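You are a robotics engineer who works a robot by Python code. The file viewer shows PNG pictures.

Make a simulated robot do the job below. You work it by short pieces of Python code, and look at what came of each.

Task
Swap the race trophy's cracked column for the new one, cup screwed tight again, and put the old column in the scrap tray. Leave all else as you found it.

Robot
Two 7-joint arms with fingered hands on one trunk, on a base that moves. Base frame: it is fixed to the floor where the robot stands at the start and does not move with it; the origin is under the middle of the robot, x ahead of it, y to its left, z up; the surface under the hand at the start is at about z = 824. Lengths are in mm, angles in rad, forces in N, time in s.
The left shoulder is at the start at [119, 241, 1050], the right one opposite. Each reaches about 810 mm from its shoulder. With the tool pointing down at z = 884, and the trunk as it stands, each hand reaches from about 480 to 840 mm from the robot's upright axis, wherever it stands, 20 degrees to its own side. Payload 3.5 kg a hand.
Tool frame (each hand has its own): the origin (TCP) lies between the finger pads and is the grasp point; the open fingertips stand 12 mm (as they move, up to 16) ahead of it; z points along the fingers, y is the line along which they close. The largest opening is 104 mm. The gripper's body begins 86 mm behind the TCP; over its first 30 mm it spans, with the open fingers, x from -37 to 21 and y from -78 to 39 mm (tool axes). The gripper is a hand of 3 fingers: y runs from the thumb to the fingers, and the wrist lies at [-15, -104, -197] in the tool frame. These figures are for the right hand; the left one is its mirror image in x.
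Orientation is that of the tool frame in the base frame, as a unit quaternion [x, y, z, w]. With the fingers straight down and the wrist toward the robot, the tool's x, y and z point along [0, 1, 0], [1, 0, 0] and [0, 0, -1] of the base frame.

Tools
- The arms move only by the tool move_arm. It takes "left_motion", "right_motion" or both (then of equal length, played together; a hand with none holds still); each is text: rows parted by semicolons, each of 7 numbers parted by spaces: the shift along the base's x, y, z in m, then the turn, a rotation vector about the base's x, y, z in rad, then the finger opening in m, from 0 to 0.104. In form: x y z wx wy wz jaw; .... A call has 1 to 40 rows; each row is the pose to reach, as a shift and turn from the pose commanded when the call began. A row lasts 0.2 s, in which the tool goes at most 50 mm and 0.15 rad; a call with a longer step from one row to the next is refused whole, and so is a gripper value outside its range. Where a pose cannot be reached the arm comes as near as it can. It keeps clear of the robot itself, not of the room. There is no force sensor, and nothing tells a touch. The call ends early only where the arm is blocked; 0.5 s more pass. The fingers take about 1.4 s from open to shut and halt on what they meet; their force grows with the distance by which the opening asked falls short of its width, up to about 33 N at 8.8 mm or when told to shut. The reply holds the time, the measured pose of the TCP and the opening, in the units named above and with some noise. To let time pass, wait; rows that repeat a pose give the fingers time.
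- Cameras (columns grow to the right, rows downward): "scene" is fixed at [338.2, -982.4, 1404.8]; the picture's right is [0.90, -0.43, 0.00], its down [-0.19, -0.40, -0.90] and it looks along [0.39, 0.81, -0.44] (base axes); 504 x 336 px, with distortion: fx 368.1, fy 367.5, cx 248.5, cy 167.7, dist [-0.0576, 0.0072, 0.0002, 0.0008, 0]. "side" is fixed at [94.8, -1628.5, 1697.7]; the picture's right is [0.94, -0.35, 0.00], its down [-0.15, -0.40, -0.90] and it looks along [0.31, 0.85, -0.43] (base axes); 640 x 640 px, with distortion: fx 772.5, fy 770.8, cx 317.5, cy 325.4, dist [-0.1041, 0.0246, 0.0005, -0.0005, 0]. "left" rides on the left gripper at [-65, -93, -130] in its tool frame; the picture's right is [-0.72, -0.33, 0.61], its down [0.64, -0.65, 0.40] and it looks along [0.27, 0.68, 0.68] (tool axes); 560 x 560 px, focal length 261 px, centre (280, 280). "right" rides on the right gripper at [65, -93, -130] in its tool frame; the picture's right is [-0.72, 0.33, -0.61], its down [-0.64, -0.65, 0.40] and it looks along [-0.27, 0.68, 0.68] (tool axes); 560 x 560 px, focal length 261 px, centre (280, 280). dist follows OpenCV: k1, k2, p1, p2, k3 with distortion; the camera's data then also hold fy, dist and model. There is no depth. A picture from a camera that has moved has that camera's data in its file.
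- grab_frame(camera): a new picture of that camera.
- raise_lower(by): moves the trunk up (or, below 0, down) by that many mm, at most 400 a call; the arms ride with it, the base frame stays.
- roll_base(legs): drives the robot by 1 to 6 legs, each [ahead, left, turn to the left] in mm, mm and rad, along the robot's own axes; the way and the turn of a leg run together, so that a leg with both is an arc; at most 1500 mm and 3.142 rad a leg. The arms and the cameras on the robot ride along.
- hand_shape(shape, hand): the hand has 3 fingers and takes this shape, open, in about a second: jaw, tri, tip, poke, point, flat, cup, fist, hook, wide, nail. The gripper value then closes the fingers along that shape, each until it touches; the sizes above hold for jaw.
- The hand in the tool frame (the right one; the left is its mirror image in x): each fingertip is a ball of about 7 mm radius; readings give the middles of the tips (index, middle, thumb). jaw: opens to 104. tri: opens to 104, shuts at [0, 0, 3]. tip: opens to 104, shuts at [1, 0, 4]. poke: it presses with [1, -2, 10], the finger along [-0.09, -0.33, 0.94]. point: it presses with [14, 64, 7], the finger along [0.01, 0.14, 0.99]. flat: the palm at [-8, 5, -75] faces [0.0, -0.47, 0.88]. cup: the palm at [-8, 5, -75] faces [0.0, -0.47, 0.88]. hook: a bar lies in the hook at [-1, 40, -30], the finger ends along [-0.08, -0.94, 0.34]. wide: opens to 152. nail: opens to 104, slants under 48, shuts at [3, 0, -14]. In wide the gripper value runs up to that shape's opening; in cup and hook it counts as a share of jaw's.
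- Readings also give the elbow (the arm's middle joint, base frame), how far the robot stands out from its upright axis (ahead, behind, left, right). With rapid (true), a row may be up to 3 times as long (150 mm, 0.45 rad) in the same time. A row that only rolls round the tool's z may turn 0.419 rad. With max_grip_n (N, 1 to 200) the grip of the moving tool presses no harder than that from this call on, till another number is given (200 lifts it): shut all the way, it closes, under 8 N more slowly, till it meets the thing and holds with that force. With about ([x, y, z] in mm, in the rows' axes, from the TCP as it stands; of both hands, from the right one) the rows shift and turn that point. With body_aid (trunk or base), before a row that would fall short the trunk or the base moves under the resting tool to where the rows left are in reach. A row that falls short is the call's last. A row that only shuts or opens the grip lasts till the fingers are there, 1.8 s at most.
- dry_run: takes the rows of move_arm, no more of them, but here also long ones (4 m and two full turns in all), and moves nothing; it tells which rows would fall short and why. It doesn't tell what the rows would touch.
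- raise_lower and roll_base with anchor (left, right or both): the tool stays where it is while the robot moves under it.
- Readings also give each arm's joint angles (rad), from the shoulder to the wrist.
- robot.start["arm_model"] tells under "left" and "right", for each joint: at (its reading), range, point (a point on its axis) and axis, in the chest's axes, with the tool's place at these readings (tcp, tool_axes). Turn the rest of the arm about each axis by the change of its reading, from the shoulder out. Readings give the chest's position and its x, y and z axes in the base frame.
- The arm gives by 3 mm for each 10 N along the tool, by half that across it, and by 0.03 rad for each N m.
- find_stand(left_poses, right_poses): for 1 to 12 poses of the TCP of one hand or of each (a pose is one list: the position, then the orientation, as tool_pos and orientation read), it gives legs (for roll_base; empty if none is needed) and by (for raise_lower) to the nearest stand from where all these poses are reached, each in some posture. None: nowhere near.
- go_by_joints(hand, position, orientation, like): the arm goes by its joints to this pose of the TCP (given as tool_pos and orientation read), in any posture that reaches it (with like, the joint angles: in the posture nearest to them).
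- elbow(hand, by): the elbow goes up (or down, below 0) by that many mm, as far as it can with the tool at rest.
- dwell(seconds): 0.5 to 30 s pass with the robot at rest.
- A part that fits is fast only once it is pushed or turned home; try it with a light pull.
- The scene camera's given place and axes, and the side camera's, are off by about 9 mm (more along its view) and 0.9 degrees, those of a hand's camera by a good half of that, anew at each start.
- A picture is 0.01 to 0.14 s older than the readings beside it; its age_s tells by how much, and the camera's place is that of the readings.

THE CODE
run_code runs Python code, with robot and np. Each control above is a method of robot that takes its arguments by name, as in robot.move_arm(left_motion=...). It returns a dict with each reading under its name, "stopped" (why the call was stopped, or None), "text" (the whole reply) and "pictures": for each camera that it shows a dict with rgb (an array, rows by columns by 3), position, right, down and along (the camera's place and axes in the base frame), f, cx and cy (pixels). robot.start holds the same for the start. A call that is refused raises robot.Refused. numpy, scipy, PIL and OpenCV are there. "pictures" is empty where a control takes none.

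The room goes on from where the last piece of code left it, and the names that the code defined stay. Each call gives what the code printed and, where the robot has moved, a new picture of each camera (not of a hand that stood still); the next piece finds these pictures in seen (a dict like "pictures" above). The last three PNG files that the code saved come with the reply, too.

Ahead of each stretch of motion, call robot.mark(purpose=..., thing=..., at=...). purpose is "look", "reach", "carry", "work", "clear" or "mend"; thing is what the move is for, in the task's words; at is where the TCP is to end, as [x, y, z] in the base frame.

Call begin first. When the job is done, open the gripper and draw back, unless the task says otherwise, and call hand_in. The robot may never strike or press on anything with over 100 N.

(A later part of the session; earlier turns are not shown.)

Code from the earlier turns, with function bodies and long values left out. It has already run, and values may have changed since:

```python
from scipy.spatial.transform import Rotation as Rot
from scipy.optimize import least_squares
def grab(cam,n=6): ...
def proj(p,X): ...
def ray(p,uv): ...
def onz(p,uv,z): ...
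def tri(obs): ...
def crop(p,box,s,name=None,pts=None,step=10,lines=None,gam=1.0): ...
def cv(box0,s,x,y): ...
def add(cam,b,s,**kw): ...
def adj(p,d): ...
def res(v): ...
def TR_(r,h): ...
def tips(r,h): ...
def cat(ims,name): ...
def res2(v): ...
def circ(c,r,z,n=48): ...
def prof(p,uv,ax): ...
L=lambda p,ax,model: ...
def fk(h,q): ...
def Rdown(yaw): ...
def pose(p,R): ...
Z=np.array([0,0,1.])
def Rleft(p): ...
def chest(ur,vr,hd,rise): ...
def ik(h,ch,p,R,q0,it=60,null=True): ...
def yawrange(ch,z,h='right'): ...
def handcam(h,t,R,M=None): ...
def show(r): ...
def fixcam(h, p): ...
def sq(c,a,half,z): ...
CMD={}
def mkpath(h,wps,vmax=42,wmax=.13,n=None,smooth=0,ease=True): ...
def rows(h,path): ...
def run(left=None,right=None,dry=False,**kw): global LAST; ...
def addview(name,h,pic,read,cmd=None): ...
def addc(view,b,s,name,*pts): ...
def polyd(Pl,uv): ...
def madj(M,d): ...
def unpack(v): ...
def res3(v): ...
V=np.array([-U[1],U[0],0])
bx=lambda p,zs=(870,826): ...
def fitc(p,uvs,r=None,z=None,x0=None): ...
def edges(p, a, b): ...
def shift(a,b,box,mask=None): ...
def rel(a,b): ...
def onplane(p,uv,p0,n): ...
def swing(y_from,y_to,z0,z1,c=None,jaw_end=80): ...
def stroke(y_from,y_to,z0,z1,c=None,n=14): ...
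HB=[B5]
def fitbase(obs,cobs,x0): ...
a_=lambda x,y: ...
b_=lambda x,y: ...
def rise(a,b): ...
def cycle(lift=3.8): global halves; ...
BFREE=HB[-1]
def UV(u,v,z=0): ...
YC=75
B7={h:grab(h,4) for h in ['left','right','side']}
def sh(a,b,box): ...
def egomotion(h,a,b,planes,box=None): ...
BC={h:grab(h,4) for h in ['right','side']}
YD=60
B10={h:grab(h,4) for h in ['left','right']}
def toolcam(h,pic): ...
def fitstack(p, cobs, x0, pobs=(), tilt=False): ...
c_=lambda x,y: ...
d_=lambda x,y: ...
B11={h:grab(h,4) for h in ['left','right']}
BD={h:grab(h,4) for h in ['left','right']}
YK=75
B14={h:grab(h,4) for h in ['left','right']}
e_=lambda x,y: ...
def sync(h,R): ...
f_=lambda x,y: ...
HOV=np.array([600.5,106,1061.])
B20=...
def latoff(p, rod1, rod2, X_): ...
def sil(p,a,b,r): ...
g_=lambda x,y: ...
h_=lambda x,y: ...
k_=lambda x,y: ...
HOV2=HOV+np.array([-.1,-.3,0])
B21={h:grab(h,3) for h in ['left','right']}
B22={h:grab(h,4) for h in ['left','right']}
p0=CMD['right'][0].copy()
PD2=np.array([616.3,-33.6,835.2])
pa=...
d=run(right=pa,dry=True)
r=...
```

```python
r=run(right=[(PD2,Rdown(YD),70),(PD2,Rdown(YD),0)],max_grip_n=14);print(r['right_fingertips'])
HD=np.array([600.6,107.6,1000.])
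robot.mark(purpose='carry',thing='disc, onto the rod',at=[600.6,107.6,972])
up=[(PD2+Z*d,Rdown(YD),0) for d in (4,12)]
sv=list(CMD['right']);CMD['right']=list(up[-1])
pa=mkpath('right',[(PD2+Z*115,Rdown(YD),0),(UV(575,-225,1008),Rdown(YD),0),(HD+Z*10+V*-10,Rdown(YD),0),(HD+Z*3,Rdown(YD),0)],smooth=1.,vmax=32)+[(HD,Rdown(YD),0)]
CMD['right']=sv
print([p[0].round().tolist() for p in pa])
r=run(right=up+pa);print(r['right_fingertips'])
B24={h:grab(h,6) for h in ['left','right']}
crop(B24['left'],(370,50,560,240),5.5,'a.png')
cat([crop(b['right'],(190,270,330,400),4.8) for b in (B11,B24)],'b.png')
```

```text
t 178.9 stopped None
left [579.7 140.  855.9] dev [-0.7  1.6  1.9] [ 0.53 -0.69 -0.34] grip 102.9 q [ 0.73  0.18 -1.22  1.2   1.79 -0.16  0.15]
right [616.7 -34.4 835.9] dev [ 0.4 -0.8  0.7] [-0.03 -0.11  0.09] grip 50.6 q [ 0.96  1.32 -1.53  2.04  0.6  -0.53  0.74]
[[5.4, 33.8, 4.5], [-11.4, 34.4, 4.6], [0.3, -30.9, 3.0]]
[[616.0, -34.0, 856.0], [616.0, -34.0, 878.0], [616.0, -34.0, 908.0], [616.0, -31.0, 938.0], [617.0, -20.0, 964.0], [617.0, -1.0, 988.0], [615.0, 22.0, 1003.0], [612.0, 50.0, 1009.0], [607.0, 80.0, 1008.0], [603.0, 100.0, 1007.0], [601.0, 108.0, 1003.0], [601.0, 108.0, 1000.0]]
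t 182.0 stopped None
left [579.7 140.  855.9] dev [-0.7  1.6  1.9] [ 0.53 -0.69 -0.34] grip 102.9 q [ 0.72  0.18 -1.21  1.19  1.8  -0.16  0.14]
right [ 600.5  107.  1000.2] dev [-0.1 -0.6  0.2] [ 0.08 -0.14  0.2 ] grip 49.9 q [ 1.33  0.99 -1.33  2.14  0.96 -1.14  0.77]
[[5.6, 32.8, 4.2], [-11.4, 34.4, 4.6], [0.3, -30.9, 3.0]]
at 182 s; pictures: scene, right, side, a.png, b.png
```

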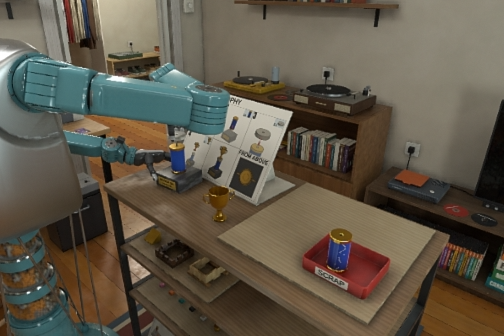

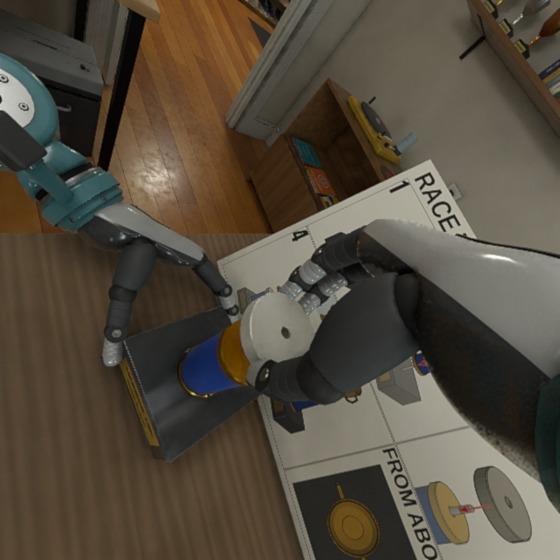

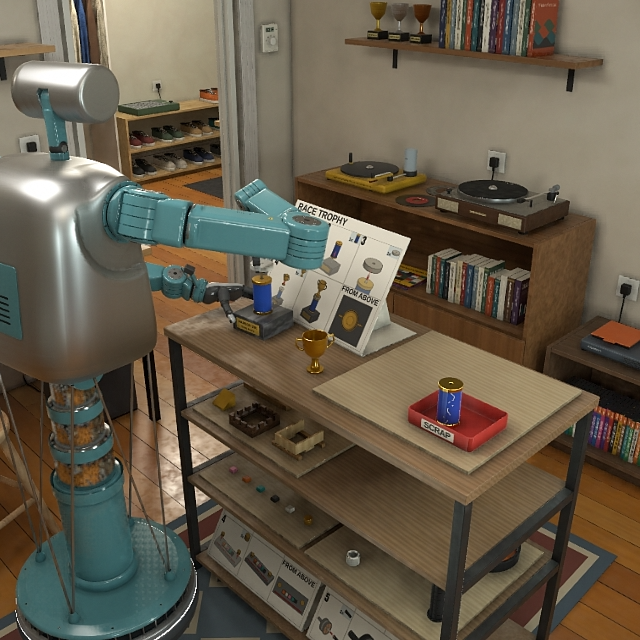

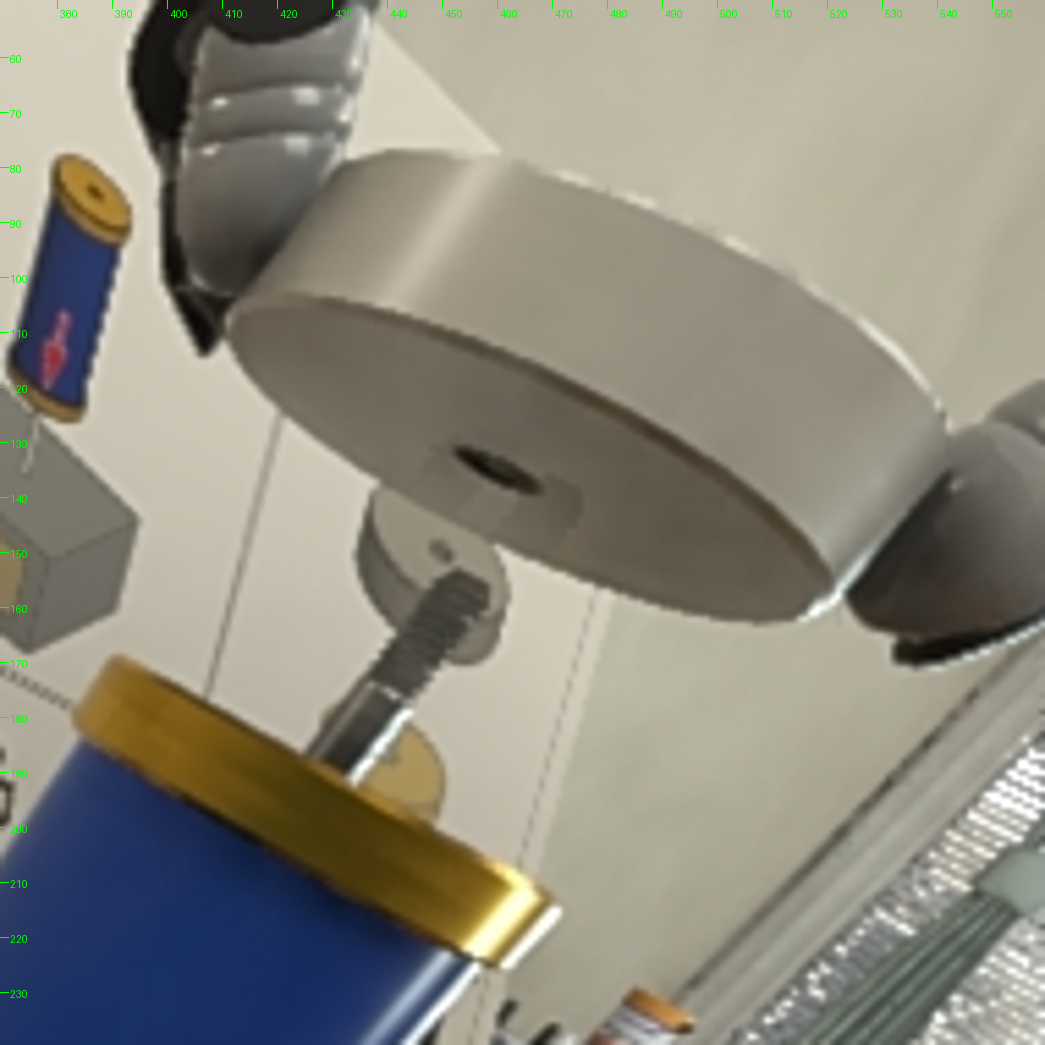

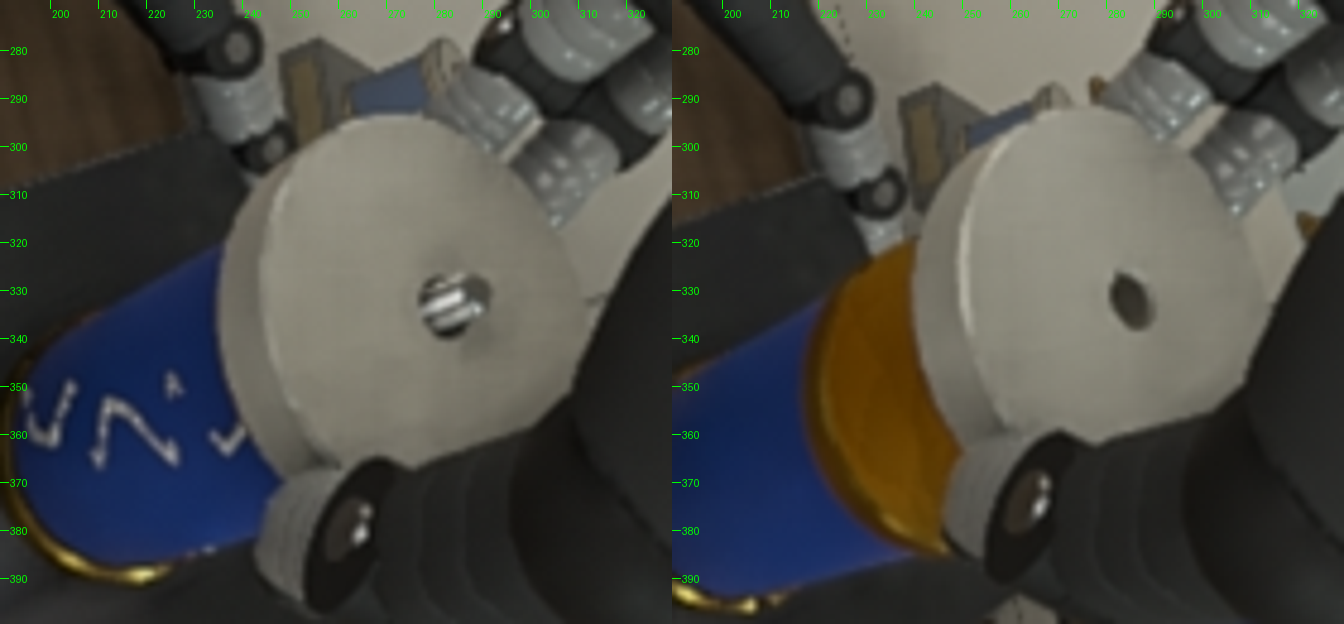

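```python
pL=fixcam('left',B24['left']);pR=fixcam('right',B24['right'])
m_=lambda x,y:cv((370,50),5.5,x,y)
cc,Dc=sil(pL,m_(92,688),m_(535,936),24.5);print('column',cc,Dc)
pL10=fixcam('left',B10['left'])
c10,D10=sil(pL10,d_(234,567),d_(640,797),24.5);cd10,Dd=sil(pL10,d_(260,461),d_(757,730),28.5);rd=28.5*D10/Dd;print(c10,cd10,rd)
cd,Dd=sil(pL,m_(280,245),m_(895,520),rd);print('disc',cd,Dd)
print('hole',prof(pL,m_(498,471),cd[:2]),'rodtip',prof(pL,m_(468,575),cc[:2]),'rodmid',prof(pL,m_(387,695),cc[:2]))
pts=[m_(*x) for x in [(225,325),(280,408),(380,482),(500,545),(640,603),(760,623),(826,605),(800,545),(700,458),(560,376),(420,315),(310,294),(250,301)]]
def fcirc(p,pts,r,x0,centre=None):
    def f(v):
        R=Rot.from_rotvec([v[3],v[4],0]).as_matrix();Pl=proj(p,v[:3]+circ((0,0),r,0,160)@R.T)
        return [polyd(Pl,uv) for uv in pts]+(list(proj(p,v[:3])[0]-centre) if centre is not None else [])
    s=least_squares(f,list(x0)+[0,0],x_scale=[1,1,1,.01,.01]);return s.x[:3].round(2),np.degrees(s.x[3:]).round(1),s.fun.round(1)
print(fcirc(pL,pts,rd-.2,[602,109,986],m_(498,471)))
n_=lambda x,y:cv((190,270),4.8,x-672,y)
tc=toolcam('right',B24['right'])
xd,f=fitstack(tc,[(rd,0,n_(*x)) for x in [(957,290),(975,185),(1070,104),(1170,140),(1240,230),(985,400)]]+[(rd,11.5,n_(*x)) for x in [(912,280),(945,425)]],[0,0,0],[(0,n_(1133,301))]);print(xd,f)
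xc,f=fitstack(tc,[(24.5,0,n_(*x)) for x in [(818,385),(840,290),(905,238),(850,490),(945,555)]]+[(24.5,7.5,n_(*x)) for x in [(800,390)]],[0,0,38]);print(xc,f)
```

```text
column [603.98 104.94 955.6 ] 173.28
[603.27 104.66 955.96] [603.73 104.42 965.97] 28.415508922862294
disc [608.37 107.56 994.47] 175.77
hole (0.2, 987.0) rodtip (1.1, 978.7) rodmid (0.3, 967.3)
(array([604.66, 109.83, 986.7 ]), array([1.7, 2.4]), array([ 0.1,  0. , -0. , -0.4,  0.1, -0.6,  0.5, -0.4, -0.2,  0.1,  0.8,  0.2, -0.5,  0.6, -0.8]))
[-2.772  2.382 -1.823] [-0.  -0.5  1.2  0.  -1.   0.9 -0.5 -0.3 -0.5 -0.2]
[-0.644 -4.476 32.301] [ 0.2  0.5  0.   0.5 -0.1 -1. ]
at 182 s; pictures: none, as the robot has not moved
```

```python
HD2=HD+np.array([-2.4,-3.5,-4])
r=run(right=mkpath('right',[(HD2,Rdown(YD),0)],n=2))
B25={h:grab(h,6) for h in ['left','right']}
pL=fixcam('left',B25['left'])
crop(B25['left'],(400,100,510,210),9,'a.png')
crop(B25['right'],(200,280,330,400),8,'b.png')
```

```text
t 182.8 stopped None
left [579.7 140.  855.9] dev [-0.7  1.6  1.9] [ 0.53 -0.69 -0.34] grip 102.9 q [ 0.72  0.18 -1.21  1.19  1.8  -0.16  0.14]
right [598.  104.4 995.8] dev [-0.2  0.3 -0.2] [ 0.08 -0.14  0.2 ] grip 49.9 q [ 1.31  1.   -1.33  2.16  0.94 -1.13  0.77]
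at 183 s; pictures: scene, right, side, a.png, b.png
```

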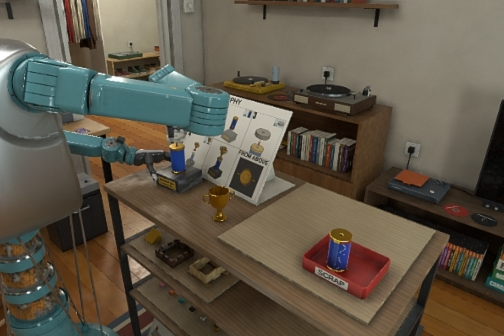

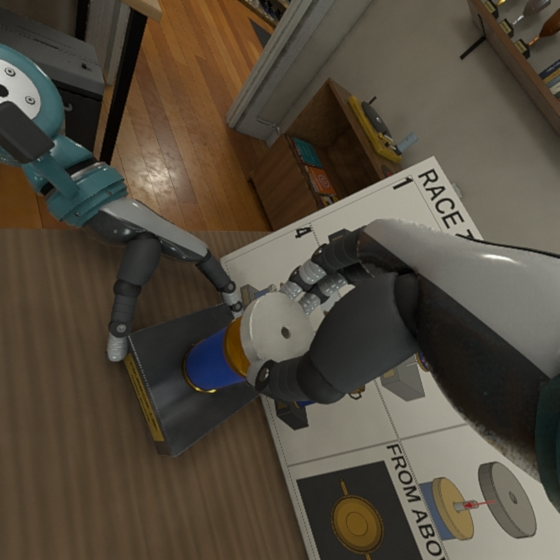

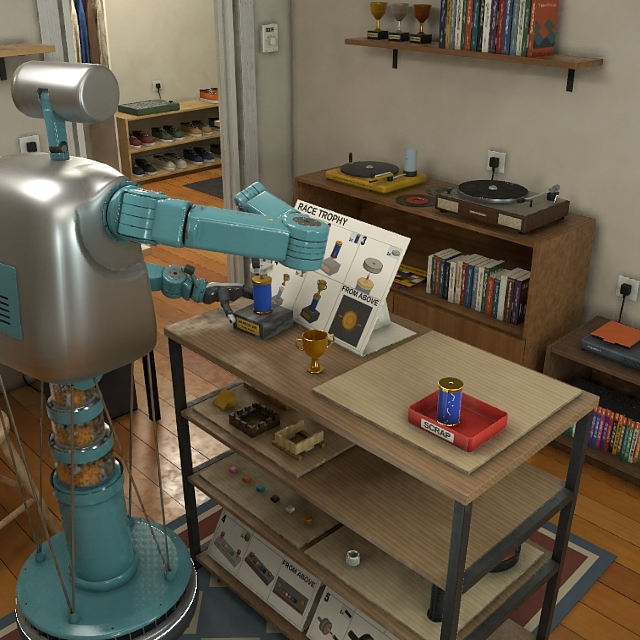

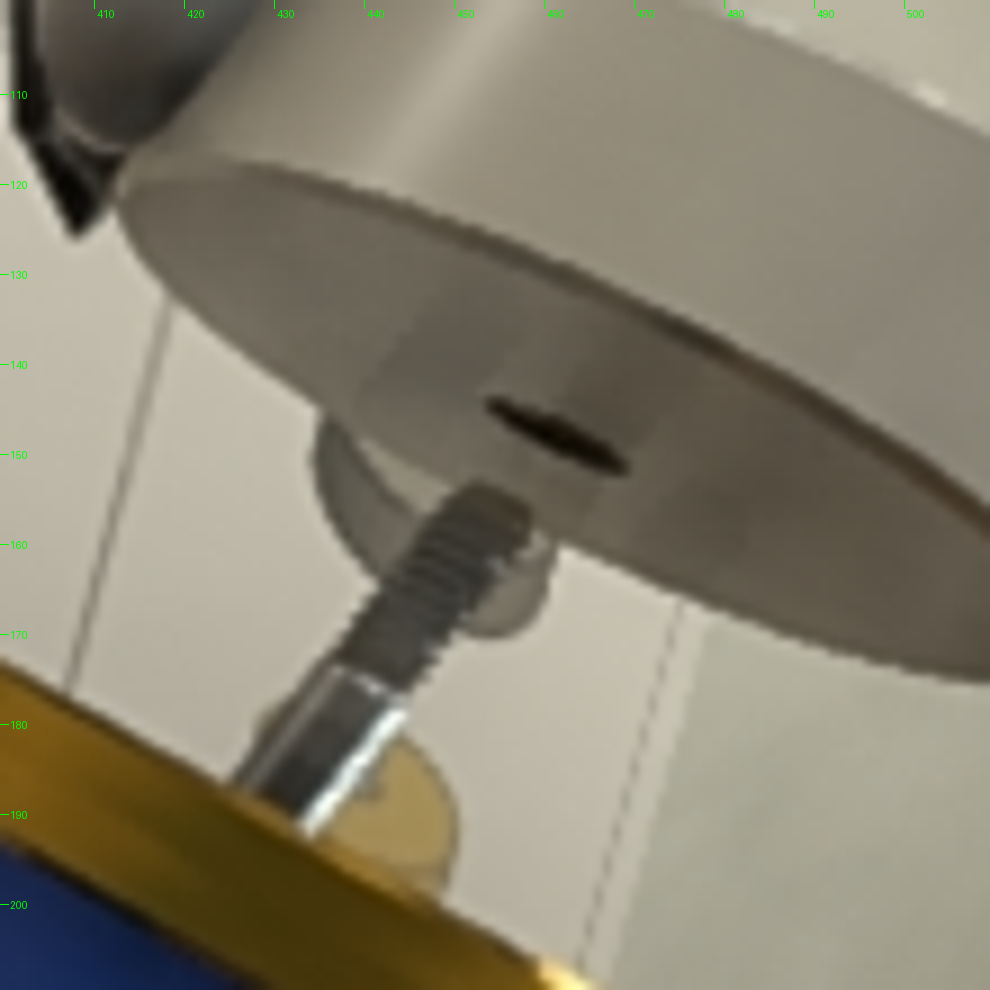

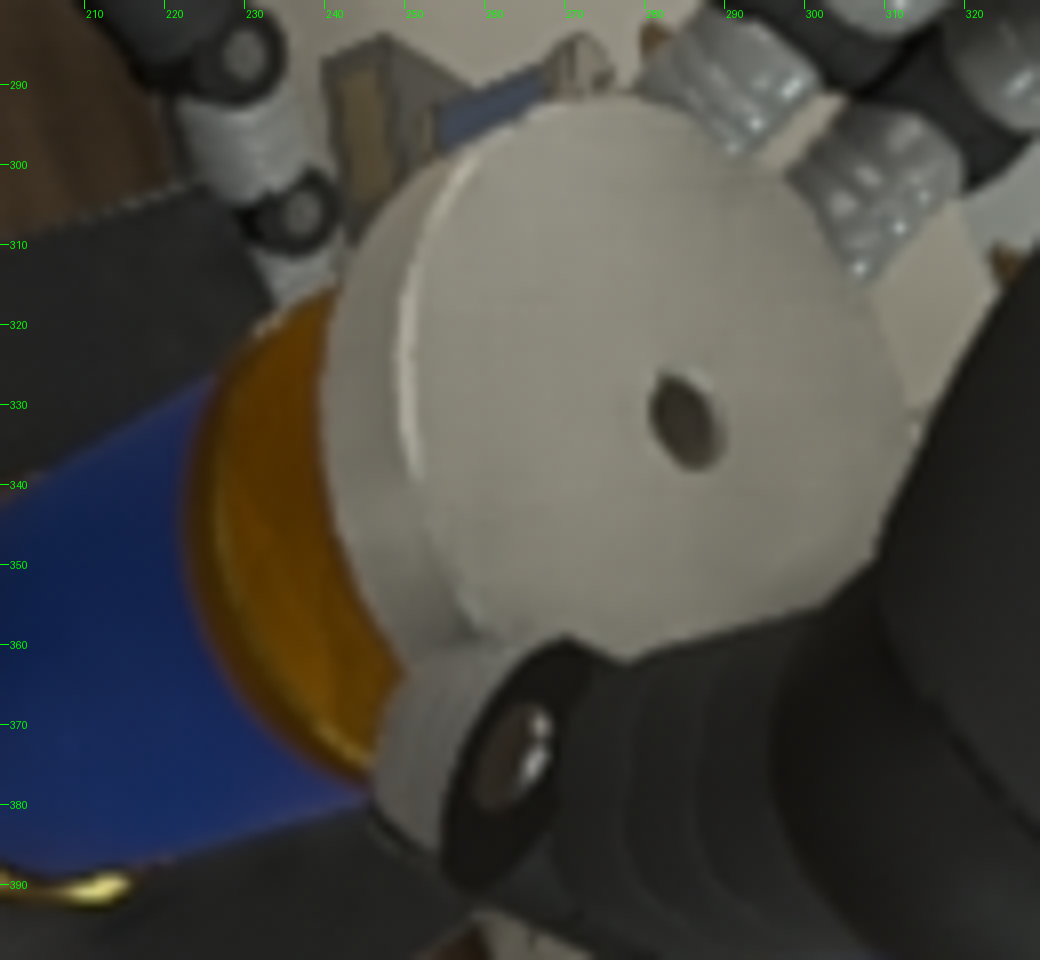

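```python
o_=lambda x,y:cv((200,280),8,x,y)
tc=toolcam('right',B25['right'])
xd,f=fitstack(tc,[(rd,0,o_(*x)) for x in [(398,350),(425,220),(590,93),(770,165),(875,295),(445,570)]]+[(rd,11.5,o_(*x)) for x in [(319,400),(345,260),(370,610)]],[0,0,0],[(0,o_(688,420))],tilt=True);print(xd,f)
xc,f=fitstack(tc,[(24.5,0,o_(*x)) for x in [(208,520),(235,370),(325,292),(255,670),(365,768)]]+[(24.5,7.5,o_(*x)) for x in [(180,520),(235,700)]],[0,0,34]);print(xc,f)
hb_=xd[:3]+Rot.from_rotvec([xd[3],xd[4],0]).apply([0,0,11.5])
n2=np.array([.816,.578]);e2=(hb_[:2]-xc[:2])@n2;print(hb_,'lateral',e2)
```

```text
[-2.055  1.652 -3.454  0.008  0.02 ] [ 0.   0.1  0.3 -0.3  0.1  0.3 -0.3  0.4 -0.5 -0.1 -0.5]
[-3.508  4.346 37.712] [ 0.3  0.8 -0.1  0.6  0.3 -1.1 -0.5]
[-1.825  1.56   8.043] lateral -0.23699040140135144
at 183 s; pictures: none, as the robot has not moved
```

```python
HD3=HD2+np.array([.1,.2,0])
r=run(right=[(HD3+Z*-d,Rdown(YD),0) for d in (2,4.5,7,10,14,18,21.5,23.5,24.5)]);print(r['right_fingertips'])
B26={h:grab(h,4) for h in ['left','right']}
cat([crop(b['left'],(360,110,540,250),3.7) for b in (B11,B26)],'a.png')
```

```text
t 184.9 stopped None
left [579.7 140.1 855.9] dev [-0.7  1.7  1.9] [ 0.53 -0.69 -0.34] grip 102.9 q [ 0.72  0.18 -1.21  1.19  1.8  -0.16  0.14]
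right [599.  105.3 973.2] dev [0.7 1.  1.7] [ 0.08 -0.14  0.2 ] grip 50.0 q [ 1.29  1.   -1.38  2.14  0.88 -1.08  0.8 ]
[[4.8, 33.3, 4.0], [-10.8, 32.6, 2.3], [0.4, -32.4, 2.5]]
at 185 s; pictures: scene, right, side, a.png
```

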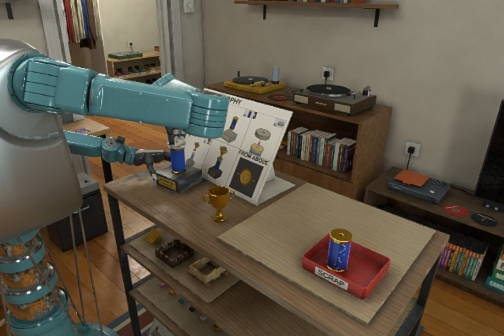

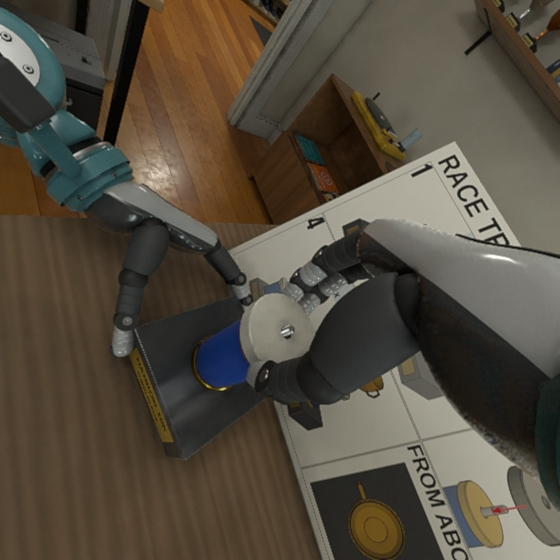

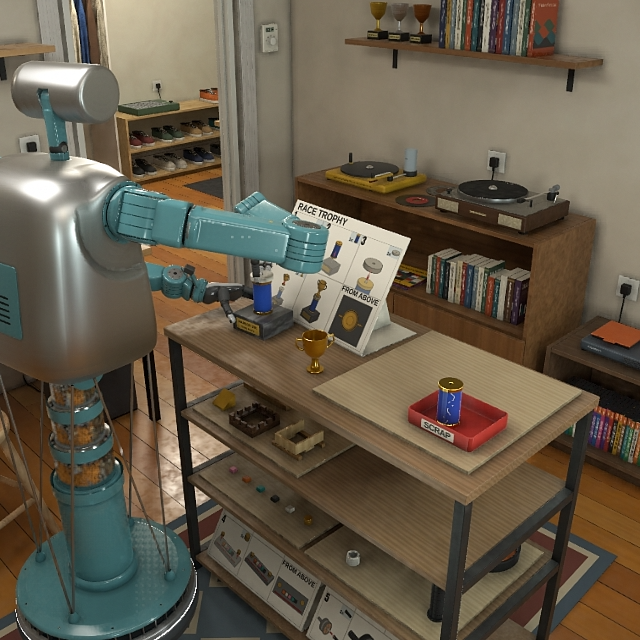

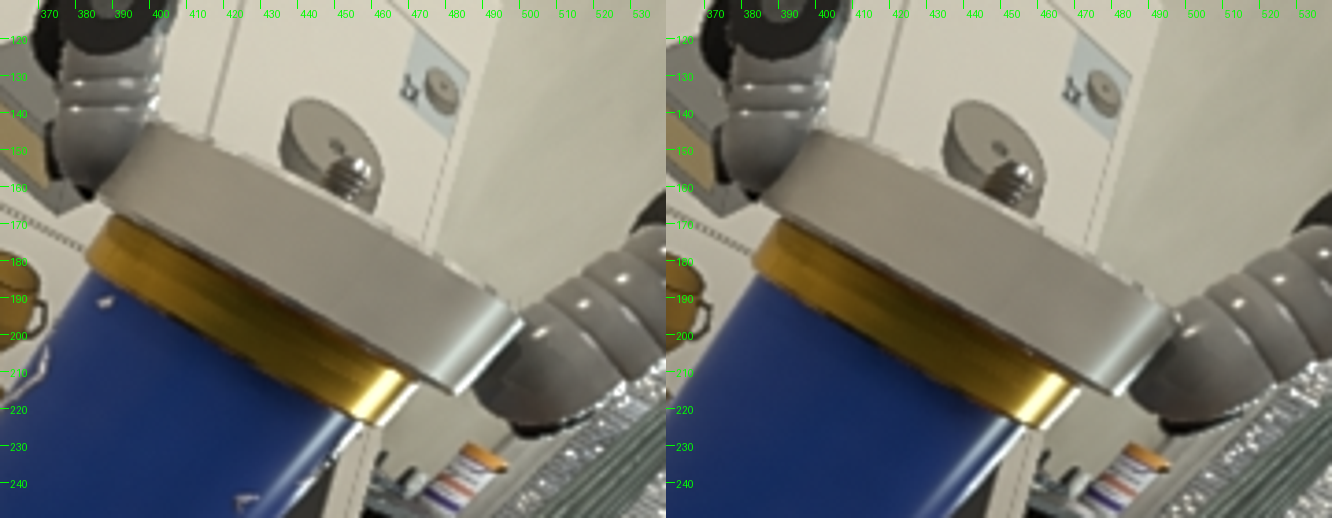

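```python
p0=CMD['right'][0].copy()
robot.mark(purpose='clear',thing='disc',at=list(p0+Z*40))
r=run(right=[(p0,Rdown(YD),80)])
BL0=grab('left',6)
PC=np.array([647.0,-150.0,902.3])
robot.mark(purpose='reach',thing='cup',at=list(PC))
pa=mkpath('right',[(p0*[1,1,0]+Z*1012,Rdown(YD),80),(UV(575,-260,1010),Rdown(68),82),(PC+Z*55,Rdown(YC),82),(PC,Rdown(YC),80)],smooth=1.,vmax=34)
print(len(pa),[p[0].round().tolist() for p in pa])
d=run(right=pa,dry=True)
if 'every row is in reach' in d['text']:
    r=run(right=pa);print(r['right_fingertips'])
    B27={h:grab(h,4) for h in ['left','right']}
    cat([crop(b['right'],(190,275,330,400),4.8) for b in (BC,B27)],'c.png')
    print(sh(BC['right'],B27['right'],(200,290,290,385)))
```

```text
t 186.2 stopped None
left [579.7 140.1 855.9] dev [-0.7  1.7  1.9] [ 0.53 -0.69 -0.34] grip 102.9 q [ 0.72  0.18 -1.21  1.19  1.8  -0.16  0.14]
right [598.7 105.2 972.9] dev [0.4 0.9 1.4] [ 0.08 -0.14  0.2 ] grip 79.8 q [ 1.29  1.   -1.38  2.14  0.88 -1.08  0.8 ]
13 [[598.0, 104.0, 981.0], [600.0, 99.0, 999.0], [605.0, 78.0, 1011.0], [614.0, 47.0, 1011.0], [622.0, 15.0, 1010.0], [629.0, -16.0, 1007.0], [635.0, -47.0, 998.0], [638.0, -78.0, 986.0], [642.0, -109.0, 974.0], [645.0, -135.0, 958.0], [647.0, -149.0, 934.0], [647.0, -150.0, 912.0], [647.0, -150.0, 902.0]]
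every row is in reach
right fingertips at the last pose, as now bent (base frame): [[654.0, -103.0, 898.0], [670.0, -107.0, 898.0], [634.0, -196.0, 899.0]]
t 189.2 stopped None
left [579.6 140.1 855.9] dev [-0.8  1.7  1.9] [ 0.53 -0.69 -0.34] grip 102.9 q [ 0.72  0.18 -1.21  1.19  1.8  -0.16  0.14]
right [ 646.7 -149.4  901.5] dev [-0.3  0.6 -0.8] [ 0.04  0.34 -0.29] grip 80.9 q [ 1.08  1.67 -1.53  1.94  1.92 -0.49 -0.77]
[[5.5, 47.5, 4.2], [-11.1, 48.0, 4.2], [-0.1, -49.0, 3.3]]
[ 1.11 -0.76  0.97]
at 189 s; pictures: scene, right, side, c.png
```

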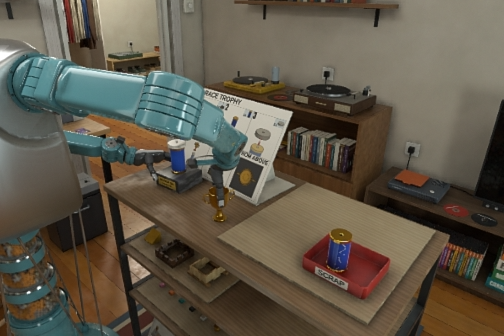

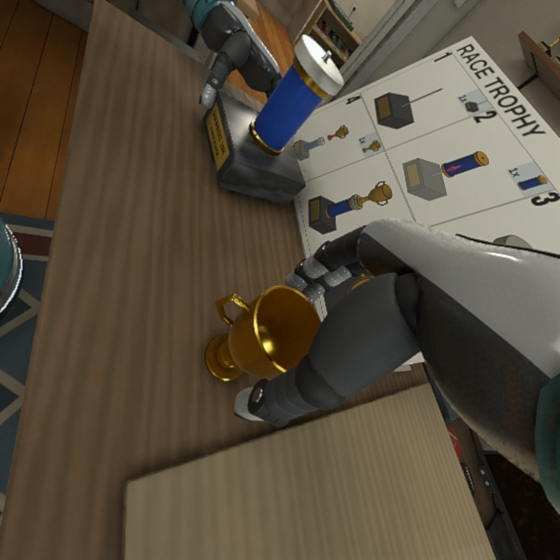

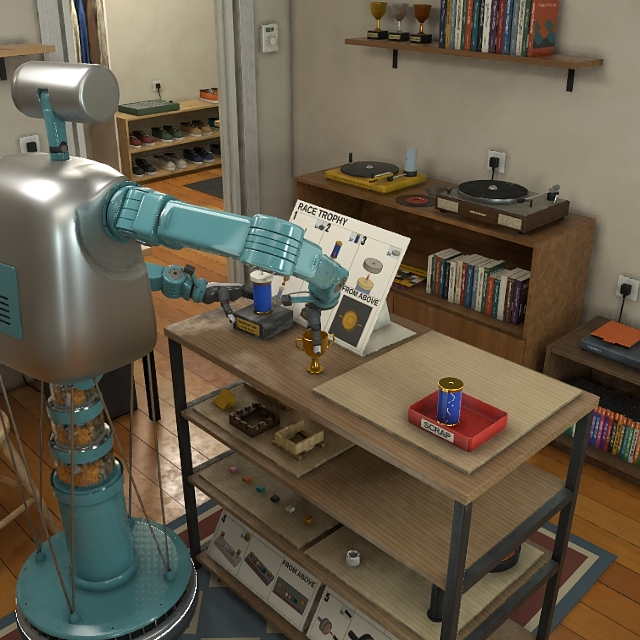

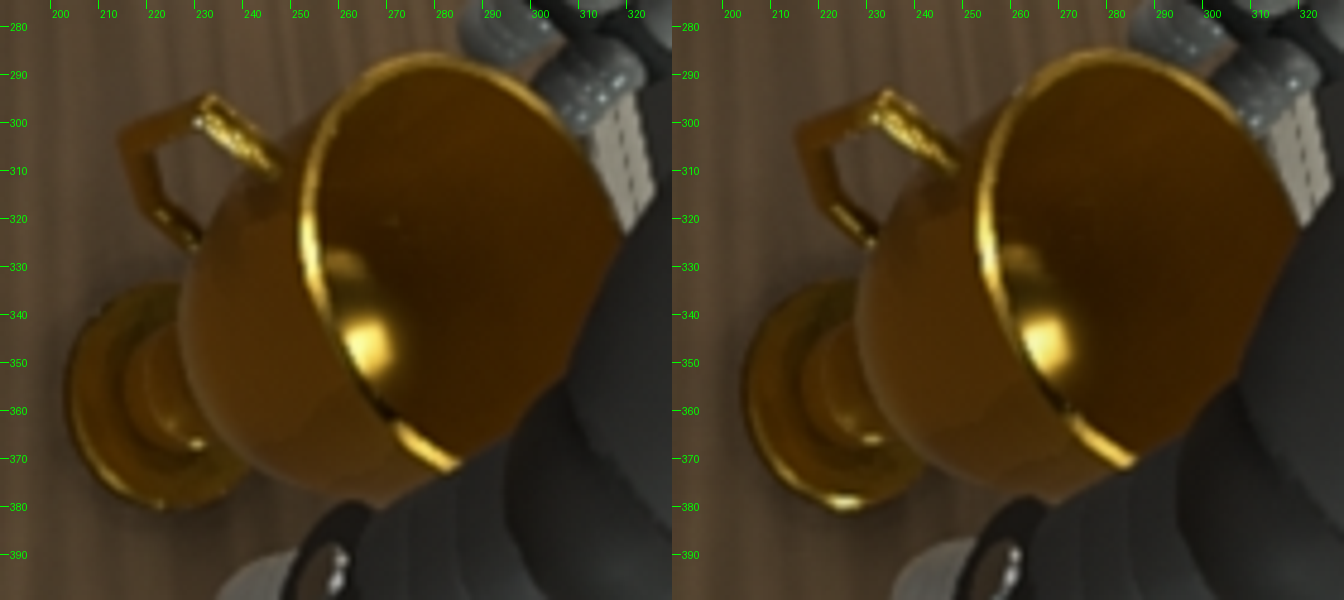

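```python
r=run(right=[(PC,Rdown(YC),0)],max_grip_n=18);print(r['right_fingertips'])
HC=np.array([601.,105.3,1066.])
robot.mark(purpose='carry',thing='cup, onto the rod',at=[601,105.3,1057])
up=[(PC+Z*d,Rdown(YC),0) for d in (4,13)]
sv=list(CMD['right']);CMD['right']=list(up[-1])
pa=mkpath('right',[(PC+Z*75,Rdown(86),0),(UV(570,-275,1078),Rdown(120),0),(HC+Z*12+V*-15,Rdown(162),0),(HC+Z*3,Rdown(168),0)],smooth=1.3,wmax=.125,vmax=36)+[(HC,Rdown(168),0)]
CMD['right']=sv
print([p[0].round().tolist() for p in pa])
d=run(right=up+pa,dry=True)
if 'every row is in reach' in d['text']:
    r=run(right=up+pa);print(r['right_fingertips'])
    B28={h:grab(h,6) for h in ['left','right']}
    cat([crop(b['left'],(400,90,530,215),5.2) for b in (BFREE,B28)],'a.png')
    cat([crop(b['right'],(170,275,330,410),4.2,gam=.8) for b in (BFREE,B28)],'b.png')
```

```text
t 191.0 stopped None
left [579.6 140.1 855.9] dev [-0.8  1.7  1.9] [ 0.53 -0.69 -0.34] grip 102.9 q [ 0.72  0.18 -1.21  1.19  1.8  -0.16  0.14]
right [ 647.  -149.6  901.6] dev [ 0.   0.4 -0.7] [-0.07  0.36 -0.29] grip 49.4 q [ 1.08  1.67 -1.52  1.94  1.92 -0.49 -0.77]
[[6.4, 32.2, 3.0], [-11.2, 31.7, 3.5], [-0.2, -32.8, 3.9]]
[[647.0, -150.0, 925.0], [647.0, -150.0, 949.0], [646.0, -139.0, 976.0], [643.0, -122.0, 1000.0], [641.0, -100.0, 1021.0], [638.0, -76.0, 1041.0], [635.0, -53.0, 1059.0], [631.0, -31.0, 1071.0], [627.0, -10.0, 1077.0], [623.0, 10.0, 1078.0], [619.0, 30.0, 1078.0], [615.0, 49.0, 1078.0], [611.0, 69.0, 1078.0], [607.0, 88.0, 1076.0], [603.0, 101.0, 1072.0], [601.0, 105.0, 1069.0], [601.0, 105.0, 1066.0]]
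every row is in reach
right fingertips at the last pose, as now bent (base frame): [[569.0, 106.0, 1062.0], [573.0, 123.0, 1063.0], [634.0, 99.0, 1063.0]]
t 195.1 stopped None
left [579.6 140.2 856. ] dev [-0.8  1.8  2. ] [ 0.53 -0.69 -0.34] grip 102.9 q [ 0.71  0.18 -1.2   1.19  1.8  -0.17  0.12]
right [ 600.5  107.2 1067.4] dev [-0.5  1.9  1.4] [-0.02 -0.16  0.07] grip 47.6 q [ 1.55  0.62 -1.29  1.3   2.08 -1.77 -1.54]
[[6.4, 32.2, 3.0], [-11.0, 29.8, 3.8], [-0.2, -32.8, 3.9]]
at 195 s; pictures: scene, right, side, a.png, b.png
```

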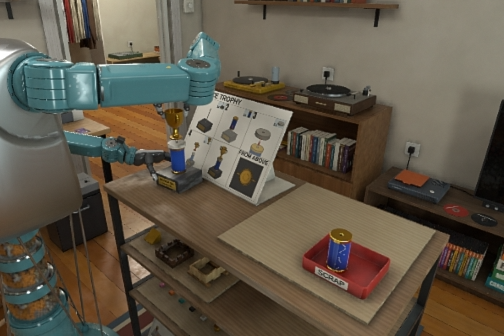

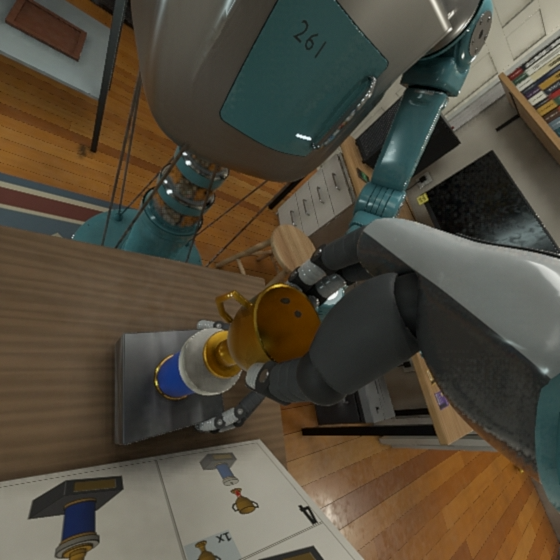

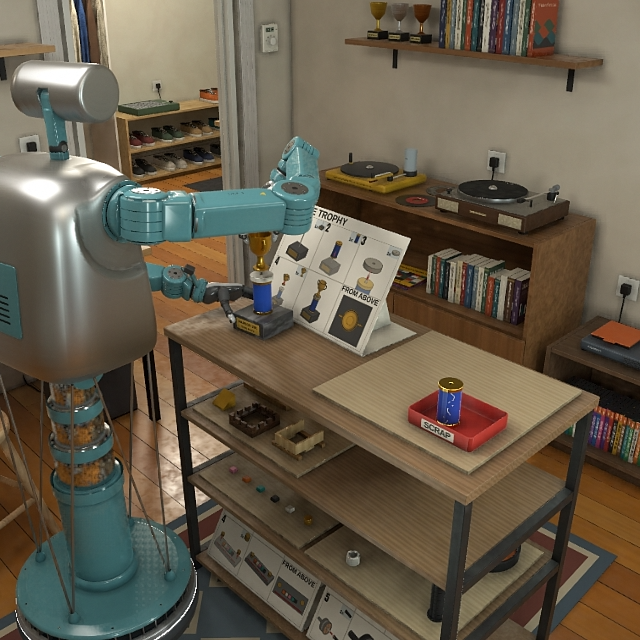

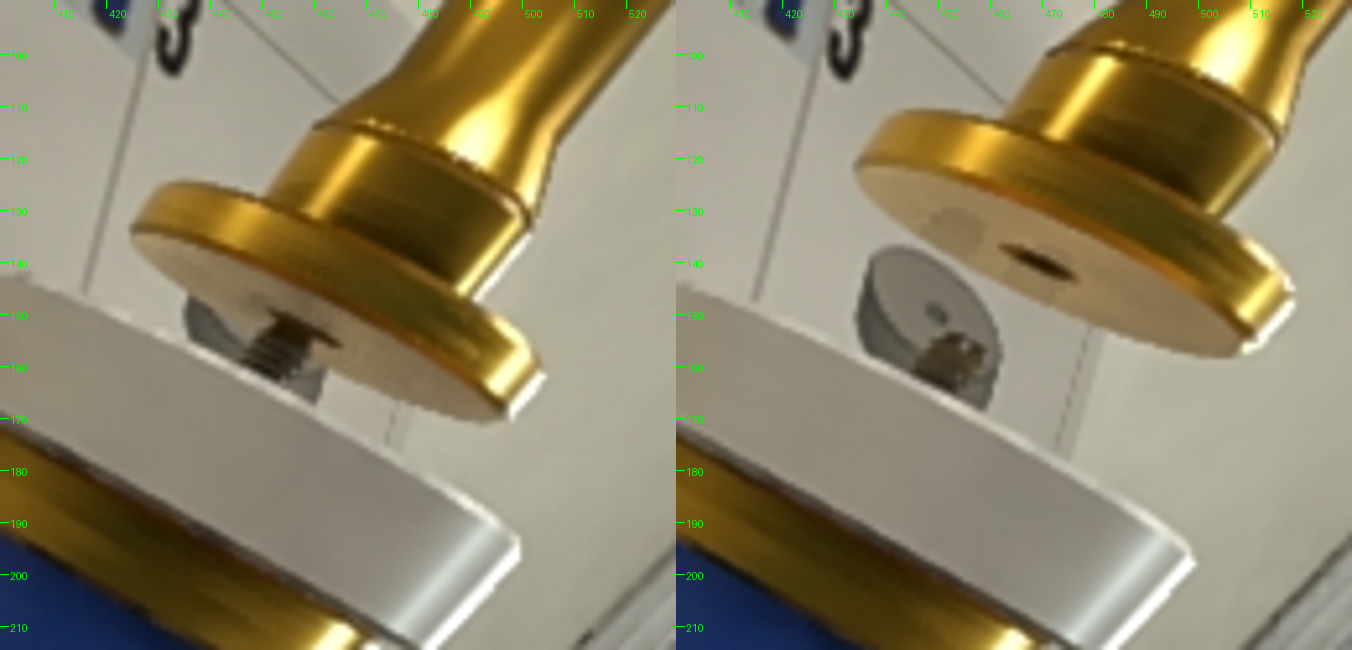

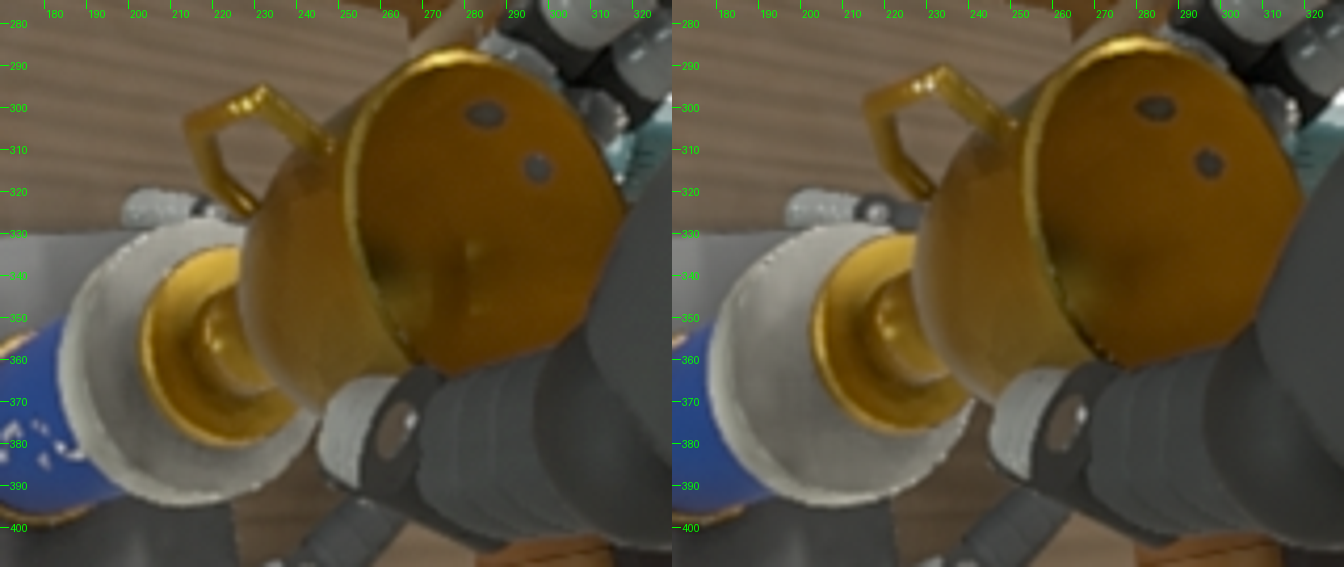

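```python
cat([crop(b['right'],(95,315,260,455),4.1,gam=.7) for b in (BFREE,B28)],'a.png')
cat([crop(b['right'],(195,325,245,388),13,gam=.8) for b in (BFREE,B28)],'b.png')
cat([crop(b,(435,130,485,175),9) for b in (B7['left'],BFREE['left'],B28['left'])],'c.png')
print('board L',sh(B7['left'],B28['left'],(300,20,400,120)),'base L',sh(B7['left'],B28['left'],(380,340,440,390)),sh(BFREE['left'],B7['left'],(380,340,440,390)))
print('foot R',sh(BFREE['right'],B28['right'],(200,335,226,383)),'base R',sh(BFREE['right'],B28['right'],(108,325,135,350)),sh(BFREE['right'],B28['right'],(108,425,140,450)))
```

```text
board L [-0.38  1.14  0.96] base L [0.09 0.03 0.87] [-0.   -0.14  0.94]
foot R [ 0.21 -3.    0.96] base R [-2.98  0.32  0.99] [-2.66 -0.96  0.92]
at 195 s; pictures: a.png, b.png, c.png
```

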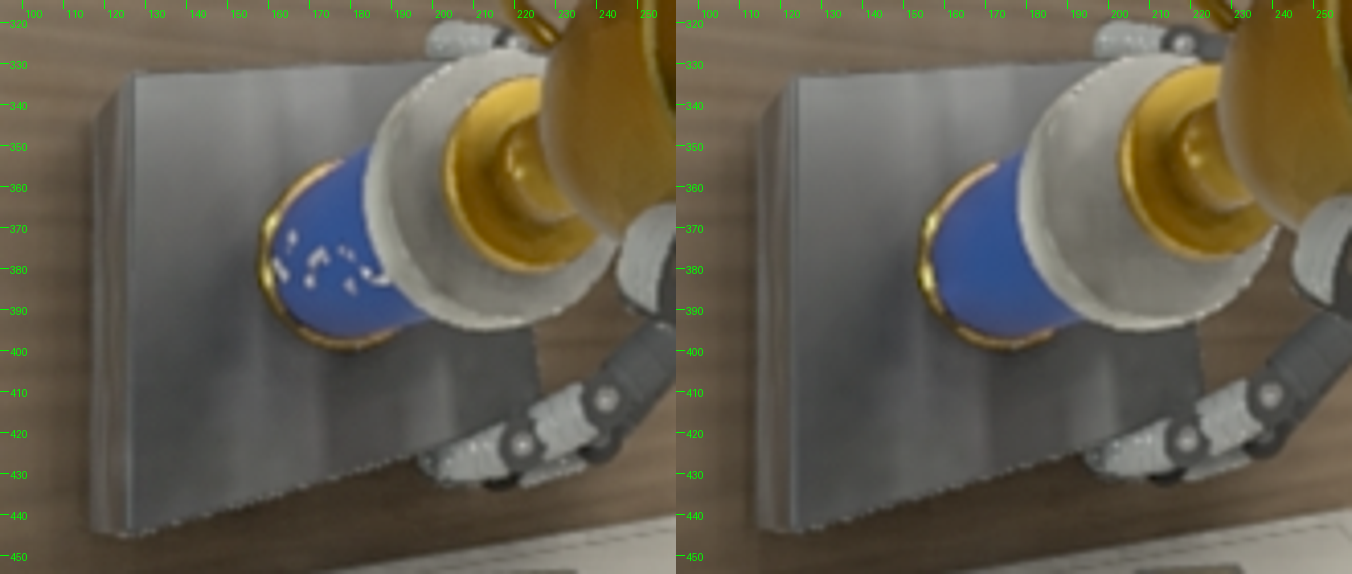

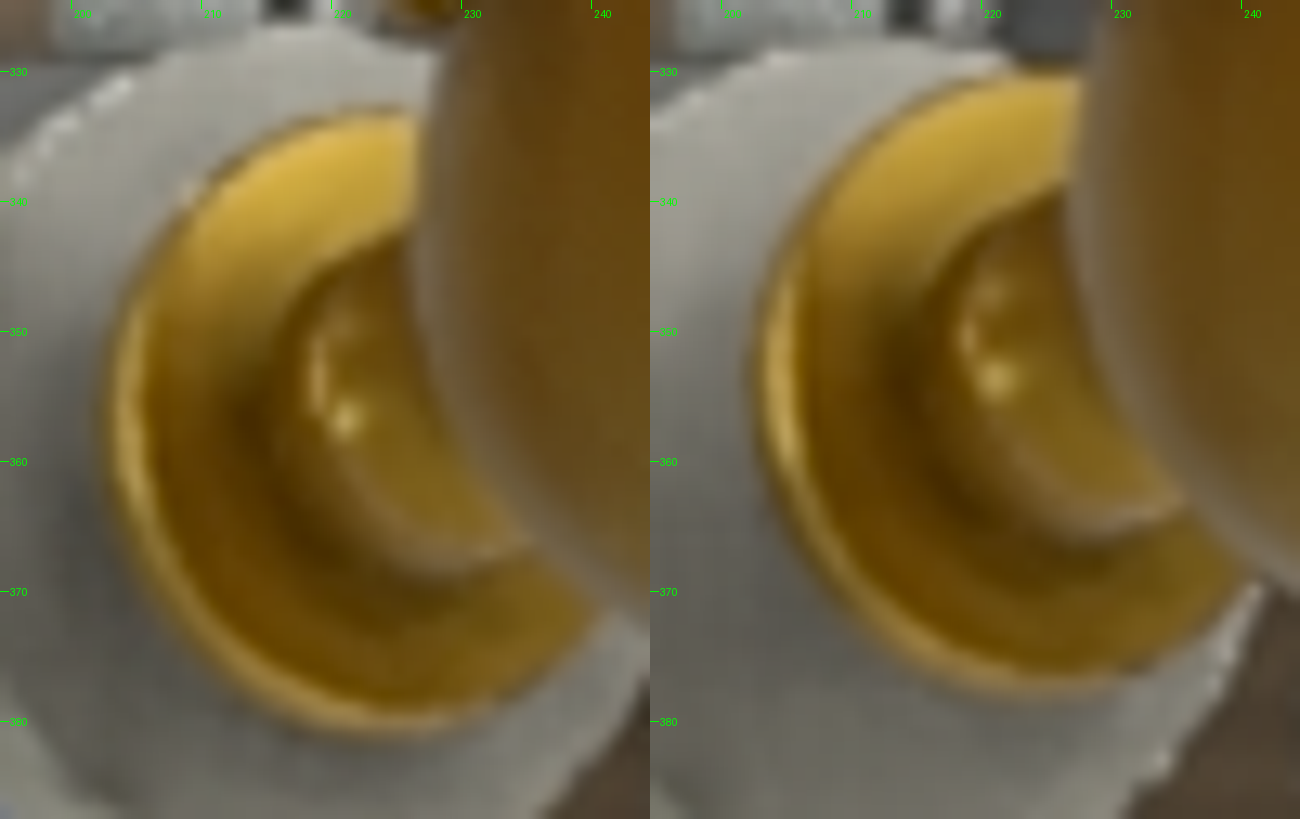

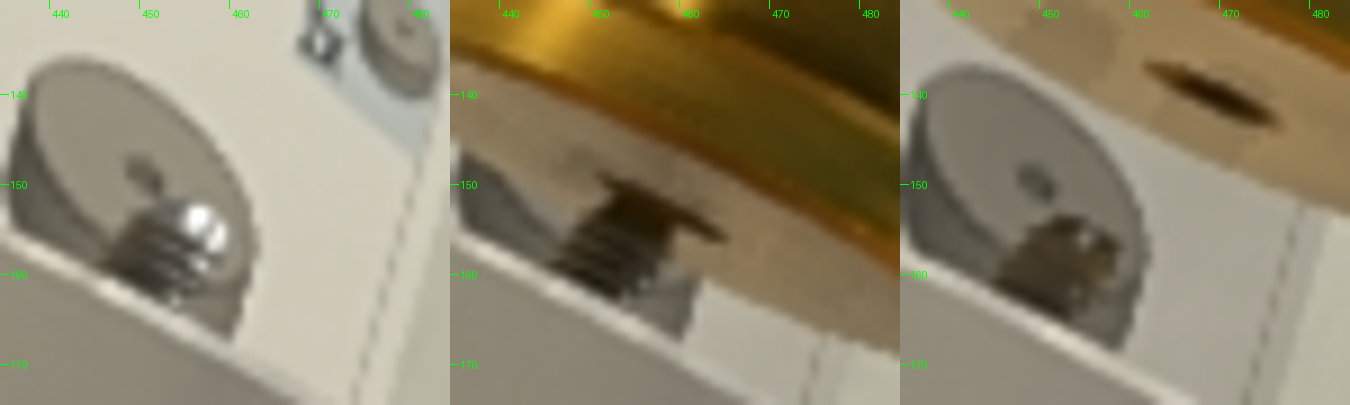

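```python
pR=fixcam('right',B28['right']);pL=fixcam('left',B28['left']);pF=fixcam('right',BFREE['right'])
q_=lambda x,y,o=0:cv((95,315),4.1,x-o,y)
dF,f=fitc(pF,[q_(*x) for x in [(363,200),(385,115),(440,68),(395,285),(500,331),(575,305)]],r=28.6,z=967,x0=[601,105]);print(dF,f)
dN,f=fitc(pR,[q_(*x,676) for x in [(1018,205),(1040,122),(1095,74),(1048,287),(1150,332),(1225,303)]],r=28.6,z=967,x0=[601,105]);print(dN,f)
s_=lambda x,y,o=0:cv((195,325),13,x-o,y)
fp=[(100,420),(130,260),(230,145),(370,103),(150,590),(260,705),(390,742),(540,695)]
fF,f=fitc(pF,[s_(*x) for x in fp],r=19.5,z=973+8.2+2.5,x0=[601,105]);print(fF,f)
fN,f=fitc(pR,[s_(*x)+np.array([.15,-3.0]) for x in fp],r=19.5,z=973+8.2+6.7+2.5,x0=[601,105]);print(fN,f)
print('then',fF-dF,'now',fN-dN,'change',(fN-dN)-(fF-dF))
n1=np.array([.51,.86]);m1=np.array([.86,-.51]);ch_=(fN-dN)-(fF-dF);print(ch_@n1,ch_@m1,(fN-dN)@n1,(fN-dN)@m1)
t_=lambda x,y,o=0:cv((400,90),5.2,x-o,y)
print(sil(fixcam('left',BFREE['left']),t_(141,208),t_(530,395),19.5),sil(pL,t_(868,140,676),t_(1276,324,676),19.5))
print(sil(fixcam('left',HB[-2]['left']),cv((380,50),3.6,150,312),cv((380,50),3.6,410,442),19.5))
```

```text
[602.68 103.66] [-0.3 -1.  -1.3  0.3  0.1 -2.7]
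[602.92 103.5 ] [-0.2 -0.4 -0.5  0.   0.2 -1.2]
[601.92 103.42] [ 0.1 -0.6 -1.2 -1.8  0.3 -0.4 -1.1 -1.9]
[600.   104.45] [ 0.2 -0.5 -1.1 -1.7  0.2 -0.4 -1.  -1.7]
then [-0.76 -0.24] now [-2.92  0.95] change [-2.16  1.19]
-0.07819999999998567 -2.4644999999999713 -0.6721999999999768 -2.995699999999966
(array([602.23, 104.99, 981.86]), np.float64(170.35)) (array([600.71, 106.63, 988.62]), np.float64(169.71))
(array([603.78, 104.77, 978.38]), np.float64(171.74))
at 195 s; pictures: none, as the robot has not moved
```

```python
HC2=HC+np.array([2.4,-.4,-4.3])
r=run(right=mkpath('right',[(HC2,Rdown(168),0)],n=2))
B29={h:grab(h,6) for h in ['left','right']}
cat([crop(b['left'],(415,105,525,195),6.1) for b in (BFREE,B29)],'a.png')
cat([crop(b['right'],(170,320,255,405),8,gam=.8) for b in (BFREE,B29)],'b.png')
print('foot R',sh(BFREE['right'],B29['right'],(200,335,226,383)),'disc',sh(BFREE['right'],B29['right'],(178,345,198,392)),'colbot',sh(BFREE['right'],B29['right'],(152,360,164,398)),'base R',sh(BFREE['right'],B29['right'],(108,325,135,350)),sh(BFREE['right'],B29['right'],(108,425,140,450)))
```

```text
t 195.8 stopped None
left [579.7 140.1 856. ] dev [-0.7  1.7  2. ] [ 0.53 -0.69 -0.34] grip 102.9 q [ 0.71  0.18 -1.2   1.19  1.8  -0.17  0.12]
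right [ 603.   106.1 1062.5] dev [-0.4  1.2  0.8] [-0.02 -0.16 -0.02] grip 47.6 q [ 1.54  0.62 -1.29  1.29  2.07 -1.77 -1.56]
foot R [ 0.15 -3.    0.98] disc [-0.89 -2.63  0.92] colbot [-0.5  -2.05  0.91] base R [-0.06 -1.86  0.99] [ 0.98 -3.13  0.95]
at 196 s; pictures: scene, right, side, a.png, b.png
```

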